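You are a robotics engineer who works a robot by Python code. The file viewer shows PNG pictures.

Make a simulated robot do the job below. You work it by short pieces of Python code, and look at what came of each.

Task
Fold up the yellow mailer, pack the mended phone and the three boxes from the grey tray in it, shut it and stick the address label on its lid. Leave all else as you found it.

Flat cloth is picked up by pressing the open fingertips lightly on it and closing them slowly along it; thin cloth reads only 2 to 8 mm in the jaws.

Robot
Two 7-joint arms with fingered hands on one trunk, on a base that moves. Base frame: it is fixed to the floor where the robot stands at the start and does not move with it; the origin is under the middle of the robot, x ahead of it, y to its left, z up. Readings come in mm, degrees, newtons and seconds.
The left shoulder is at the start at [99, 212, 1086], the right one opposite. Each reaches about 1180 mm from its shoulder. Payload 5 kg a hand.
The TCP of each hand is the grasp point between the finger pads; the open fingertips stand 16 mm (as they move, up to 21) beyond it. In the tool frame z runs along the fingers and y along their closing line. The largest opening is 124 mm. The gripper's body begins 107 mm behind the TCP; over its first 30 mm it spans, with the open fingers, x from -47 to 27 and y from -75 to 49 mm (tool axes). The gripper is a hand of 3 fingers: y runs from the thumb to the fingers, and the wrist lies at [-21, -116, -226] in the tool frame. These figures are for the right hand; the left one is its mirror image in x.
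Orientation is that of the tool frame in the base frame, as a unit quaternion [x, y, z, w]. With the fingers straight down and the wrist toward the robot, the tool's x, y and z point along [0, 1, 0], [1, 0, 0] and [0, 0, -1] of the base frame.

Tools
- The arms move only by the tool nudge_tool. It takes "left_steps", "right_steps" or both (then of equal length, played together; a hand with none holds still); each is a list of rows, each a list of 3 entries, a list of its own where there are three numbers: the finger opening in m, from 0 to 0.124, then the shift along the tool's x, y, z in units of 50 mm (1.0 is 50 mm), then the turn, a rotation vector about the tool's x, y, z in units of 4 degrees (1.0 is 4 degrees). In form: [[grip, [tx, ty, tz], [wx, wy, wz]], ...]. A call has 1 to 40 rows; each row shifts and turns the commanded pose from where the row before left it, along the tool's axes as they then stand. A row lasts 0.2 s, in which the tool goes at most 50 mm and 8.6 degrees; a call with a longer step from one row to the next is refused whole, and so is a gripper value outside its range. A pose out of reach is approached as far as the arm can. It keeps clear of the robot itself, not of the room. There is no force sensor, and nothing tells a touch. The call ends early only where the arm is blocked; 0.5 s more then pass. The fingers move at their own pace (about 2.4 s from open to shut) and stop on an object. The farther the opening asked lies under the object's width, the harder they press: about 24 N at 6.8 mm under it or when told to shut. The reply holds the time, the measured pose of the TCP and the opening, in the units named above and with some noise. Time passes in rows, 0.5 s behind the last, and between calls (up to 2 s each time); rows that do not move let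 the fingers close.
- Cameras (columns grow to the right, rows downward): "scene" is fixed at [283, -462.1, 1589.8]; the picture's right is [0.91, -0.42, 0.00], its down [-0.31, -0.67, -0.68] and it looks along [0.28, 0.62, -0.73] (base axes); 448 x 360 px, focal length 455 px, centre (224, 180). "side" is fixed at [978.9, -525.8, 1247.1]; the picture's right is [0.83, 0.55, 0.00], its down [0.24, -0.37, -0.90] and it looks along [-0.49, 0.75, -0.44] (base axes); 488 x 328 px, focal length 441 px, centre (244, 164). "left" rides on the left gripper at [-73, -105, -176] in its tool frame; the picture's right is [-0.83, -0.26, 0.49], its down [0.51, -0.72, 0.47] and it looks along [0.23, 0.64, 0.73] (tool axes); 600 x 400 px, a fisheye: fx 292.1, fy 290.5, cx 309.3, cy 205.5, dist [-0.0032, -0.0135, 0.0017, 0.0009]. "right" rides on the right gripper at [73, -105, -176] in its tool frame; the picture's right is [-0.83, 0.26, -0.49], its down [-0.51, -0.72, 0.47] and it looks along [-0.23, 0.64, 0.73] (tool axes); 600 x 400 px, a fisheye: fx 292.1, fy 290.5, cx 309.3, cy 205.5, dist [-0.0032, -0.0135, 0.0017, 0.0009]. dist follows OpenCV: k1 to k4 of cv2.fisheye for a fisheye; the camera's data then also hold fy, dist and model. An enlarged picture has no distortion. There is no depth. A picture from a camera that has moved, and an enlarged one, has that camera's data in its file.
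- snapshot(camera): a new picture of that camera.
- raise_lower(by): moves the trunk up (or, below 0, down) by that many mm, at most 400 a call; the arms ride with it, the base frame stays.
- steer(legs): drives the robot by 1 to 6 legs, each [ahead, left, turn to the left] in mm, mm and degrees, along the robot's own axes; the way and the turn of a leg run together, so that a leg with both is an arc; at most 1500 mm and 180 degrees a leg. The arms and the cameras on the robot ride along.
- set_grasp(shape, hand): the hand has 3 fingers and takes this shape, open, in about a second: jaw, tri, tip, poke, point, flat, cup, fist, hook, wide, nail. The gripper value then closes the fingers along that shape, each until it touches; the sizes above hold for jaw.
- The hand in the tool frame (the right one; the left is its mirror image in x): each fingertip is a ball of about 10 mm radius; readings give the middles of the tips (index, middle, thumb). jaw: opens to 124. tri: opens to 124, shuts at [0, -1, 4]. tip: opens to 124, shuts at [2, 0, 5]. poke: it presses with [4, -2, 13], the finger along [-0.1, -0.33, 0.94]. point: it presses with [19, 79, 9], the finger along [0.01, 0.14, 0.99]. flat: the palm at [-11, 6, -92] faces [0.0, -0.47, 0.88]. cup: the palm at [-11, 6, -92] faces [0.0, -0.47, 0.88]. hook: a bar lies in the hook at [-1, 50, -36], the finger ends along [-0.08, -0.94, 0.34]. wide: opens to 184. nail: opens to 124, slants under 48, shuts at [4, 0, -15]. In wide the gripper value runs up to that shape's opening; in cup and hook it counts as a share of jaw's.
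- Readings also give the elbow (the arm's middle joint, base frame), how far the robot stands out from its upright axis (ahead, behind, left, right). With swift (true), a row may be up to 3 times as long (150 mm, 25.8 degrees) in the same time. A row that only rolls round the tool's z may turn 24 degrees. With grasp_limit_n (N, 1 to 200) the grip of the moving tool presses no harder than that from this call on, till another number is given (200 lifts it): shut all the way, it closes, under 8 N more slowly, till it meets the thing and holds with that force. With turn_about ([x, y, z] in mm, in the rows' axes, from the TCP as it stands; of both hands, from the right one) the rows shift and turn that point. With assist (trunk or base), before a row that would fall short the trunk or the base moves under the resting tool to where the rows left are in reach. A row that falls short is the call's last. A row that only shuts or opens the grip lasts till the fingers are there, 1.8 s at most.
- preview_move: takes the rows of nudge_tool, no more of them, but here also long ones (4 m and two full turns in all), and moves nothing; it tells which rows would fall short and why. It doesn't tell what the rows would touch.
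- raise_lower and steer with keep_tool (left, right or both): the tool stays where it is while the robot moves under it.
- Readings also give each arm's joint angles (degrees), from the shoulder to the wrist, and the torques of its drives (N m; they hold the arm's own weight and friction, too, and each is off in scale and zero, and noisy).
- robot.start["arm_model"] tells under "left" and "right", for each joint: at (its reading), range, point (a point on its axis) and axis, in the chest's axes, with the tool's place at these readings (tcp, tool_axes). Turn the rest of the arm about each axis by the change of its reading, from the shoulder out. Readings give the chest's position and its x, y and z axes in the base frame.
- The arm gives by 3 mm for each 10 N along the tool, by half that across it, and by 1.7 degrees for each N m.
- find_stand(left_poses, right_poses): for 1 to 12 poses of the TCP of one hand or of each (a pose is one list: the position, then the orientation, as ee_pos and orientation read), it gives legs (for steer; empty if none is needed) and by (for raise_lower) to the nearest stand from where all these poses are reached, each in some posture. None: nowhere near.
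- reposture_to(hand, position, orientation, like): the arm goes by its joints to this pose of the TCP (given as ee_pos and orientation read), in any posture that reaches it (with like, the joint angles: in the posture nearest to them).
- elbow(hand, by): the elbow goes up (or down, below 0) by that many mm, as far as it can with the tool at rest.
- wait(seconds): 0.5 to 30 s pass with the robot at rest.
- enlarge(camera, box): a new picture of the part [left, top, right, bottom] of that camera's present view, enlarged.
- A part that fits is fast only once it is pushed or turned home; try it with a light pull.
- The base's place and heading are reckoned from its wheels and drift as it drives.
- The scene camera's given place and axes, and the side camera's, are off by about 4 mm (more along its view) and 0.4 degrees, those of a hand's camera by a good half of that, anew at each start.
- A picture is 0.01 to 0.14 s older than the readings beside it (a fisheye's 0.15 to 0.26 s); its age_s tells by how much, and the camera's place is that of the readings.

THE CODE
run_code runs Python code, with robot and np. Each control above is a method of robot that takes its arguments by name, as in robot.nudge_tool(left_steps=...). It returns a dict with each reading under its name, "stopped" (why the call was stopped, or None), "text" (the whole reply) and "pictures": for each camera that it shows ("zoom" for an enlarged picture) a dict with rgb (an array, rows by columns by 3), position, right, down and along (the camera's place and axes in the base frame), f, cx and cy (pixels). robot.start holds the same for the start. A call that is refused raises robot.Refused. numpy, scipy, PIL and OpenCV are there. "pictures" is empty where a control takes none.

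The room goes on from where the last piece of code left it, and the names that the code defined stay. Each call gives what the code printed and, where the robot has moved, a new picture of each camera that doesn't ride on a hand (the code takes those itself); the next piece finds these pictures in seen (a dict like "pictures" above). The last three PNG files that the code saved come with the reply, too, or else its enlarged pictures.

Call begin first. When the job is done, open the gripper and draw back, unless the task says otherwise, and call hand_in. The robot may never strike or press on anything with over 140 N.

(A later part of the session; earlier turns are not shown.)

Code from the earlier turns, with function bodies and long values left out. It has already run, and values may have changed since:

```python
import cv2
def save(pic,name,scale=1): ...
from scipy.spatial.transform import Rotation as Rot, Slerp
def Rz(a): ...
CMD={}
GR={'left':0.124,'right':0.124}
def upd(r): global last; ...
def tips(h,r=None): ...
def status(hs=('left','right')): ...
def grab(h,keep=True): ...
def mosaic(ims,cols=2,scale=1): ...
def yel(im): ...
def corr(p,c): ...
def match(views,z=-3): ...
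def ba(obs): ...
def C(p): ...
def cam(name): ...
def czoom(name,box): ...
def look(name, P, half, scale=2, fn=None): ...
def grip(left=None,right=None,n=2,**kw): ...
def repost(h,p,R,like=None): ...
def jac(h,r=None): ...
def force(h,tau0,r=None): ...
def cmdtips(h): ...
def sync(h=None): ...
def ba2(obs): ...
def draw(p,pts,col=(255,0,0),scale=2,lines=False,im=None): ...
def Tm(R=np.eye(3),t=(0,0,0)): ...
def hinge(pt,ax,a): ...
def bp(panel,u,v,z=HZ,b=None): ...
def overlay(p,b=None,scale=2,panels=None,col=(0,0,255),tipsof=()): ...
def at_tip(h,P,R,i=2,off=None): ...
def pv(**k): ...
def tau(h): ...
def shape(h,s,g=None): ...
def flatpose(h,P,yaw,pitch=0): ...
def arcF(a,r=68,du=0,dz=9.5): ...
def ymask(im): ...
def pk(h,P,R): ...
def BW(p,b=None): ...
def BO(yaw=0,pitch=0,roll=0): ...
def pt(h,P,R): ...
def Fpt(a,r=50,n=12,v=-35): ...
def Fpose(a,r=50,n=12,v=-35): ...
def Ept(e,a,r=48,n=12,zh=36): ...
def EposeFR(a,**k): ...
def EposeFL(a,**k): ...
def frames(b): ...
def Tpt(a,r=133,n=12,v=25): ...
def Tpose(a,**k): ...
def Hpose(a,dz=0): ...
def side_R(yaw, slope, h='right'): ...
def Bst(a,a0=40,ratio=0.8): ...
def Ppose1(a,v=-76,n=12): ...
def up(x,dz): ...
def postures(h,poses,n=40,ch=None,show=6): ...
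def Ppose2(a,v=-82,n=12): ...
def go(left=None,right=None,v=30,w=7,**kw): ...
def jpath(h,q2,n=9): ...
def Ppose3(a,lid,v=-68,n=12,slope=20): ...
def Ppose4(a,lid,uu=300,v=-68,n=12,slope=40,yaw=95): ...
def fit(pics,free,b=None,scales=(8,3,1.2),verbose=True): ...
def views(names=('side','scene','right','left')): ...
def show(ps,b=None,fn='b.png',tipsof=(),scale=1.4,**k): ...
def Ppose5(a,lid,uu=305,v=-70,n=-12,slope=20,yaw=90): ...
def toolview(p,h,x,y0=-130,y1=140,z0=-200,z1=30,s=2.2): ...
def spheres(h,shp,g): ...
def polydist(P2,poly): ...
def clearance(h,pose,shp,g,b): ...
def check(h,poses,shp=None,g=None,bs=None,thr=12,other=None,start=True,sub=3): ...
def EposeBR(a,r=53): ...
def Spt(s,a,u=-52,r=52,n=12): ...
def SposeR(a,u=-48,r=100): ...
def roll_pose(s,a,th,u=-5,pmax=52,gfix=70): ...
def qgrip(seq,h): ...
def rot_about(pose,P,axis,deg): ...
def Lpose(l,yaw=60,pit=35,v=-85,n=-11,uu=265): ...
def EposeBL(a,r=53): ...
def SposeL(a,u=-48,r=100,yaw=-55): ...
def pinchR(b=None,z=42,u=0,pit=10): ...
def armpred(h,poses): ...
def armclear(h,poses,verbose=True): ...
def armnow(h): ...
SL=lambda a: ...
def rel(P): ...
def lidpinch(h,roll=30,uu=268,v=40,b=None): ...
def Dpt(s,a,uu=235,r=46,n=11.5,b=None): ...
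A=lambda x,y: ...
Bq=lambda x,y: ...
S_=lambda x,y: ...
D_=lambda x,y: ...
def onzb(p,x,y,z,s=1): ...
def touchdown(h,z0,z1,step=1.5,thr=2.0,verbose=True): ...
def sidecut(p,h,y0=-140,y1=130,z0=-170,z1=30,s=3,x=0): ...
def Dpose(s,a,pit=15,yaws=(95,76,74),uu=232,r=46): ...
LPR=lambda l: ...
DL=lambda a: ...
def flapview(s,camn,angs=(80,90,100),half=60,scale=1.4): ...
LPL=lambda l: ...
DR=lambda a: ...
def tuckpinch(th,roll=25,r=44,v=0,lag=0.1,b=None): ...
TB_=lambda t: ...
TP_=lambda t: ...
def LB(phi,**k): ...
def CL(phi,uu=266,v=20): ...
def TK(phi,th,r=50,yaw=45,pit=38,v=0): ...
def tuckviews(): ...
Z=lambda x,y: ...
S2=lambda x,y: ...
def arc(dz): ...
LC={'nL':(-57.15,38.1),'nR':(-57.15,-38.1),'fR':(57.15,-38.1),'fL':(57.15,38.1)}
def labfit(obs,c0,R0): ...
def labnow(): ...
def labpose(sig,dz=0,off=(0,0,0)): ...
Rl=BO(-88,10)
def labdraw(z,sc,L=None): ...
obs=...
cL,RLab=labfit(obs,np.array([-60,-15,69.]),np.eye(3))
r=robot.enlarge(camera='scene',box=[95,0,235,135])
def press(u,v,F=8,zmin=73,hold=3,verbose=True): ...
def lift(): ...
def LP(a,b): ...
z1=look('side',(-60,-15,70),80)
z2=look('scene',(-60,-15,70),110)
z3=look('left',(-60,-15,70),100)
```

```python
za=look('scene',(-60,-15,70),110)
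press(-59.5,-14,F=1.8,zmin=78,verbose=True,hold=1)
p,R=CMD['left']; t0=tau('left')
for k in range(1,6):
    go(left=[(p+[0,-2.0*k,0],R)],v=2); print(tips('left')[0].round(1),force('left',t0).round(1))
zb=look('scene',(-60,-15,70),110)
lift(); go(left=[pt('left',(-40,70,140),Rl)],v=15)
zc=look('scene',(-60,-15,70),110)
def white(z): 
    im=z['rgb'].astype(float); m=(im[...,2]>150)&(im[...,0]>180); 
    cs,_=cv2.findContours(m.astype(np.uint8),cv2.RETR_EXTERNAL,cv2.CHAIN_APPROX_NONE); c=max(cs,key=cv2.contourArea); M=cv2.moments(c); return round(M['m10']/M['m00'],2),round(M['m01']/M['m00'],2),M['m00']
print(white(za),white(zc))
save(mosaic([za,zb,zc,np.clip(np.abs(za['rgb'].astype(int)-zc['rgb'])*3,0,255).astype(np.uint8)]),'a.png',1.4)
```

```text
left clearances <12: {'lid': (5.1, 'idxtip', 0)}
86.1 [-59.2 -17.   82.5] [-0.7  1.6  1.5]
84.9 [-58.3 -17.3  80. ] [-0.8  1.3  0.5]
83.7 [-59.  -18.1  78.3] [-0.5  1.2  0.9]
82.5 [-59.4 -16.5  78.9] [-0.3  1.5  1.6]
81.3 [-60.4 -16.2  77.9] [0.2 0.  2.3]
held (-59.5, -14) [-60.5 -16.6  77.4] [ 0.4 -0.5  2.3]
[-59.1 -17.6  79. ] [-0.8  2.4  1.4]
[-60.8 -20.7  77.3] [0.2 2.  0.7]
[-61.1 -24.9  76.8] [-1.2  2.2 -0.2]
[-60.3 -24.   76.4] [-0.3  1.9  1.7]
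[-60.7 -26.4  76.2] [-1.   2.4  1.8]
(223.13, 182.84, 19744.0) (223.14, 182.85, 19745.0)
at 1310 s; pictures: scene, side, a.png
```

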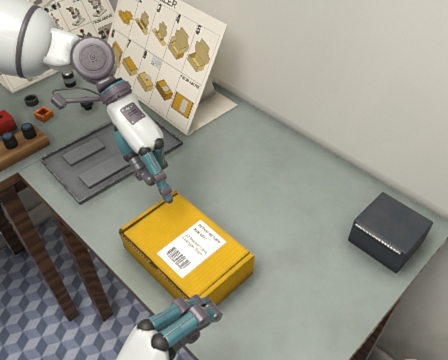

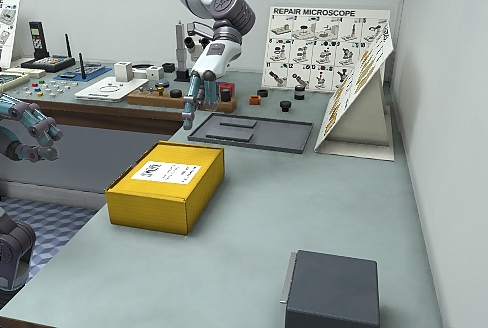

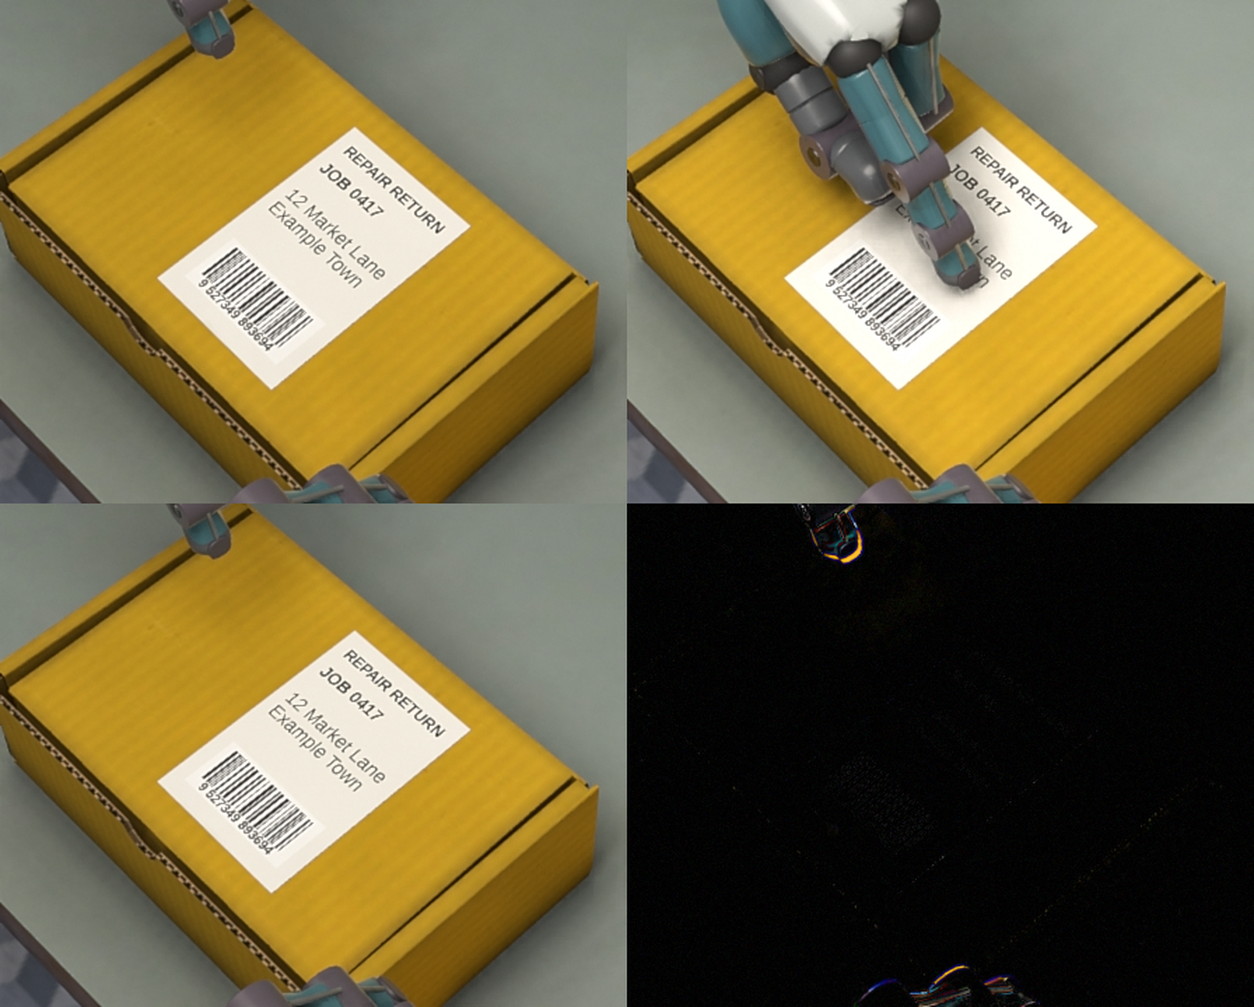

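```python
pl=[pt('left',(-60,110,230),Rl),(np.array([-130,260,270.]),BO(-60,15))]
check('left',pl,thr=60); armclear('left',pl); okl=pv(left=pl)
pr,Rr=CMD['right']; prr=[(pr+[0,-90,80],Rr)]
check('right',prr,g=0.1,thr=60); armclear('right',prr); okr=pv(right=prr)
print(pr)
```

```text
left clearances <60: {}
left arm clearance (249, 'card3', 1, 0) joint margin 17 end q [ 127.   81. -111.  127.  109.  -34.  -28.] elbow [-526.  708.  516.]
every row is in reach
right clearances <60: {}
right arm clearance (223, 'table', 1, 0) joint margin 2 end q [ 26.  78. -53. 142. -76. -79. 116.] elbow [-609. -643.  372.]
every row is in reach
[-171.11 -178.57  188.49]
at 1310 s; pictures: scene, side
```

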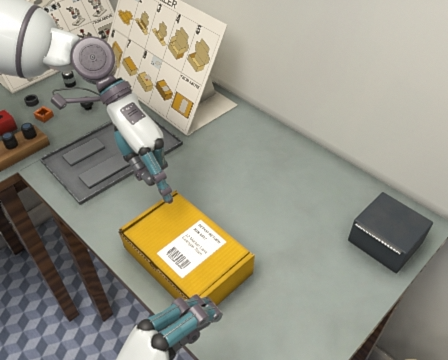

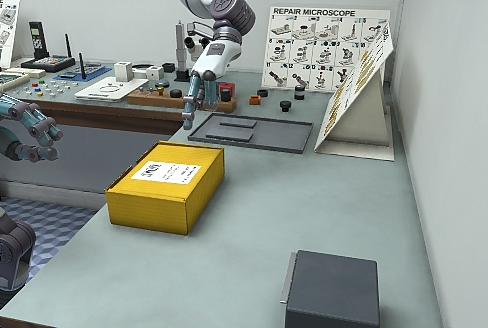

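```python
go(left=pl,v=25)
go(right=[(pr+[15,-60,70],Rr)],v=20)
shape('left','jaw',0.124); grip(right=0.124,n=6)
upd(robot.wait(seconds=10)); status()
S0=robot.start['pictures']
a=robot.snapshot(camera='scene')['pictures']['scene']; b=robot.snapshot(camera='side')['pictures']['side']
def dif(x,y): return np.clip(np.abs(x['rgb'].astype(int)-y['rgb'])*2,0,255).astype(np.uint8)
save(mosaic([S0['scene'],a,S0['side'],b]),'a.png',1.6)
save(mosaic([dif(S0['scene'],a),dif(S0['side'],b)]),'b.png',1.6)
z1=look('side',(-60,5,45),110); z2=look('scene',(-60,5,45),150); save(mosaic([z1,z2]),'c.png',1.6)
```

```text
left jaw 119.4 [[-7.8, 70.0, 4.0], [15.8, 71.7, 4.4], [-0.1, -72.7, 2.4]]
left pos [-131.07  256.93  264.1 ] err [-1.07 -3.07 -5.9 ] rerr [-0.15  0.11 -0.23] grip 119.4 jaw
   joints [123.4, 80.5, -107.9, 126.6, 108.3, -33.5, -27.4] elbow [-525.  708.  513.]
right pos [-158.26 -240.63  256.2 ] err [-2.14 -2.06 -2.29] rerr [ 0.24 -0.15  0.02] grip 122.7 jaw
   joints [28.4, 71.1, -54.4, 140.1, -76.8, -76.9, 111.6] elbow [-599. -628.  319.]
at 1329 s; pictures: scene, side, a.png, b.png, c.png
```

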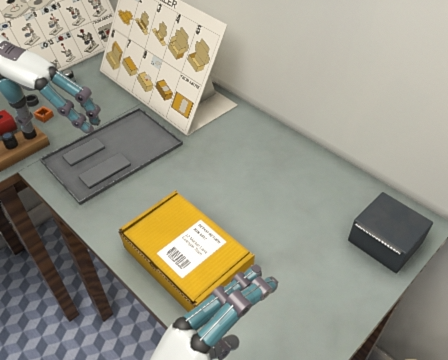

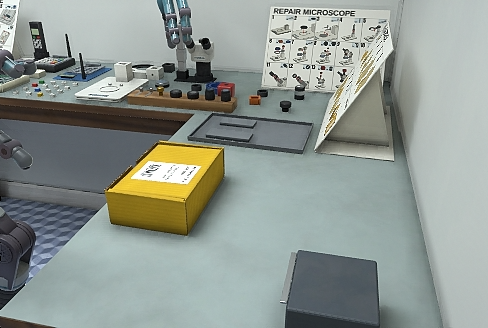

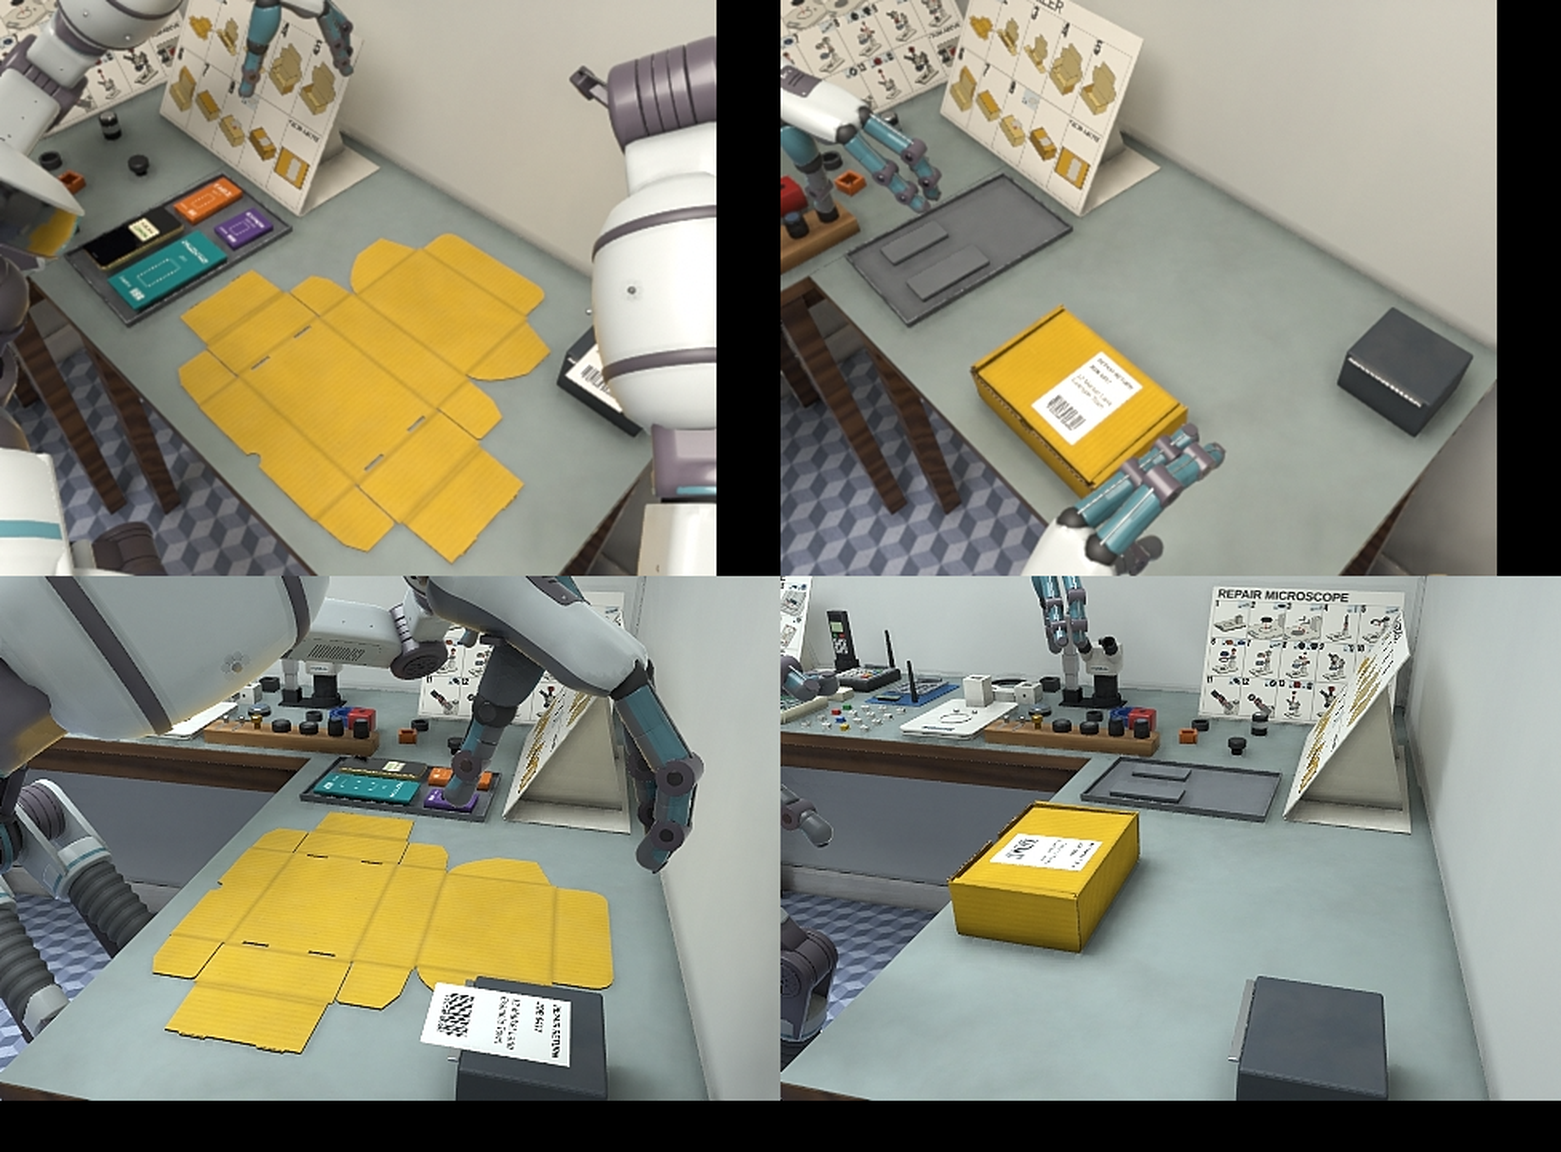

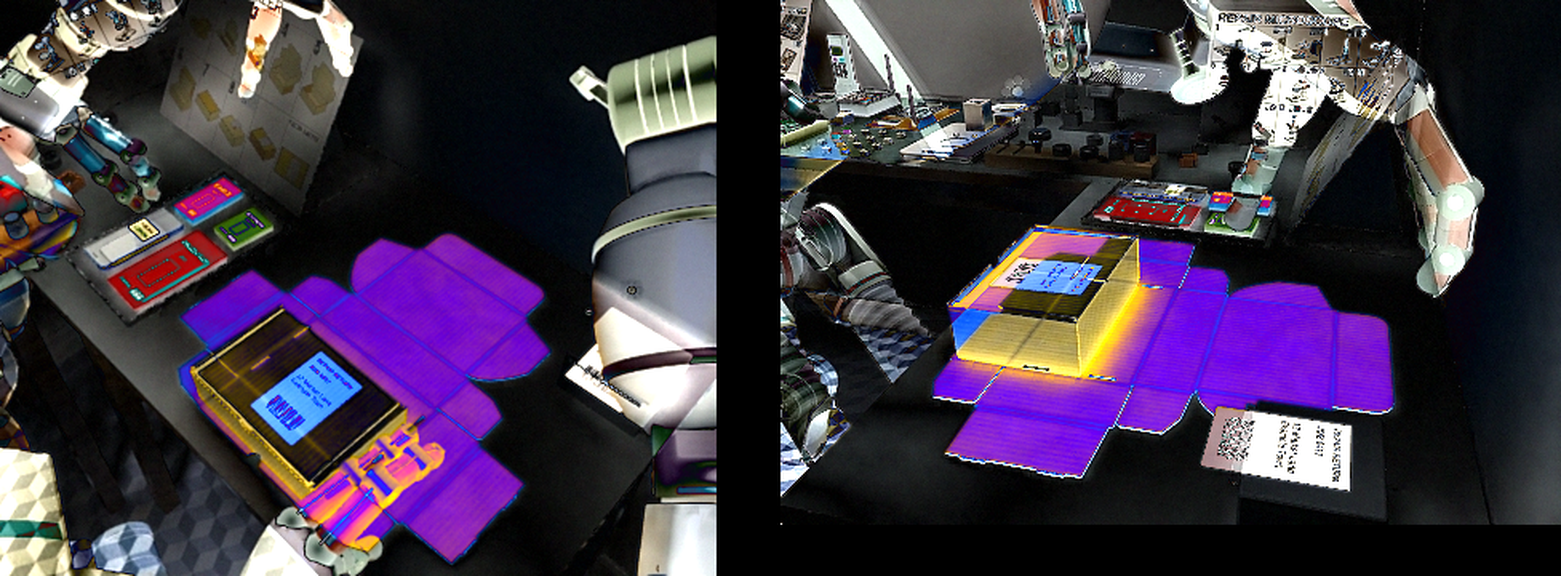

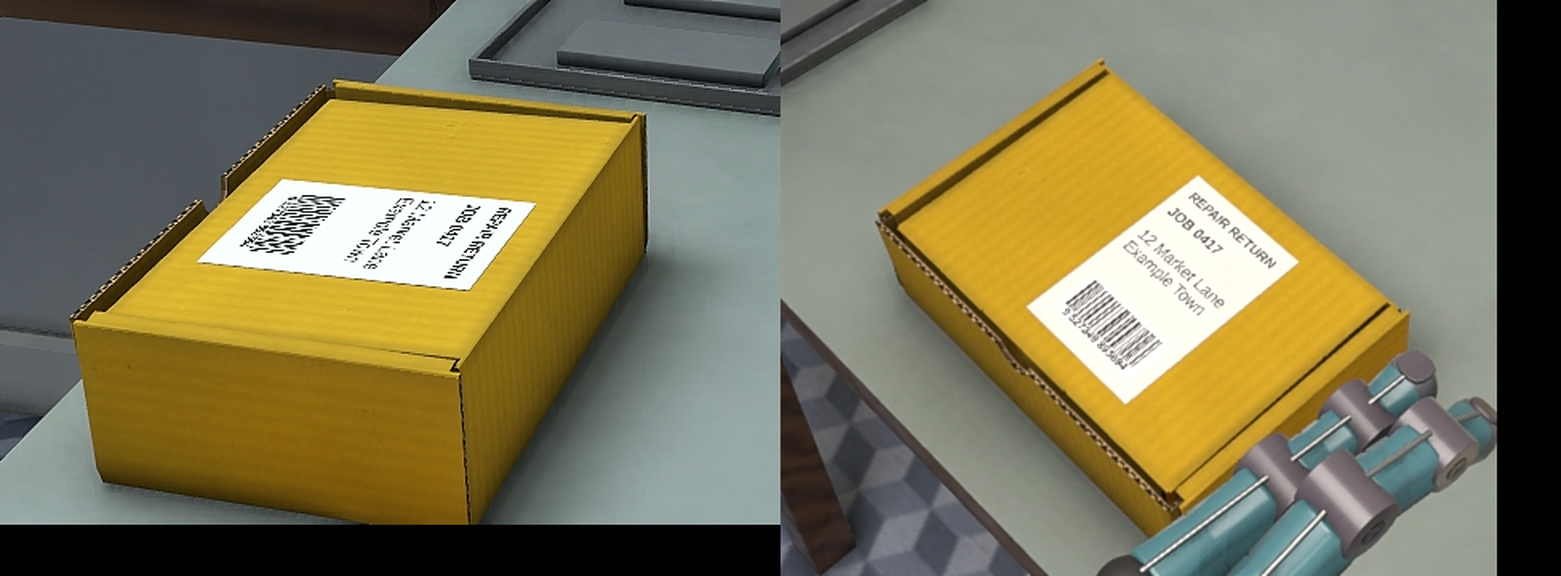

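Request:
hand_in()

```text
Handed in.
```

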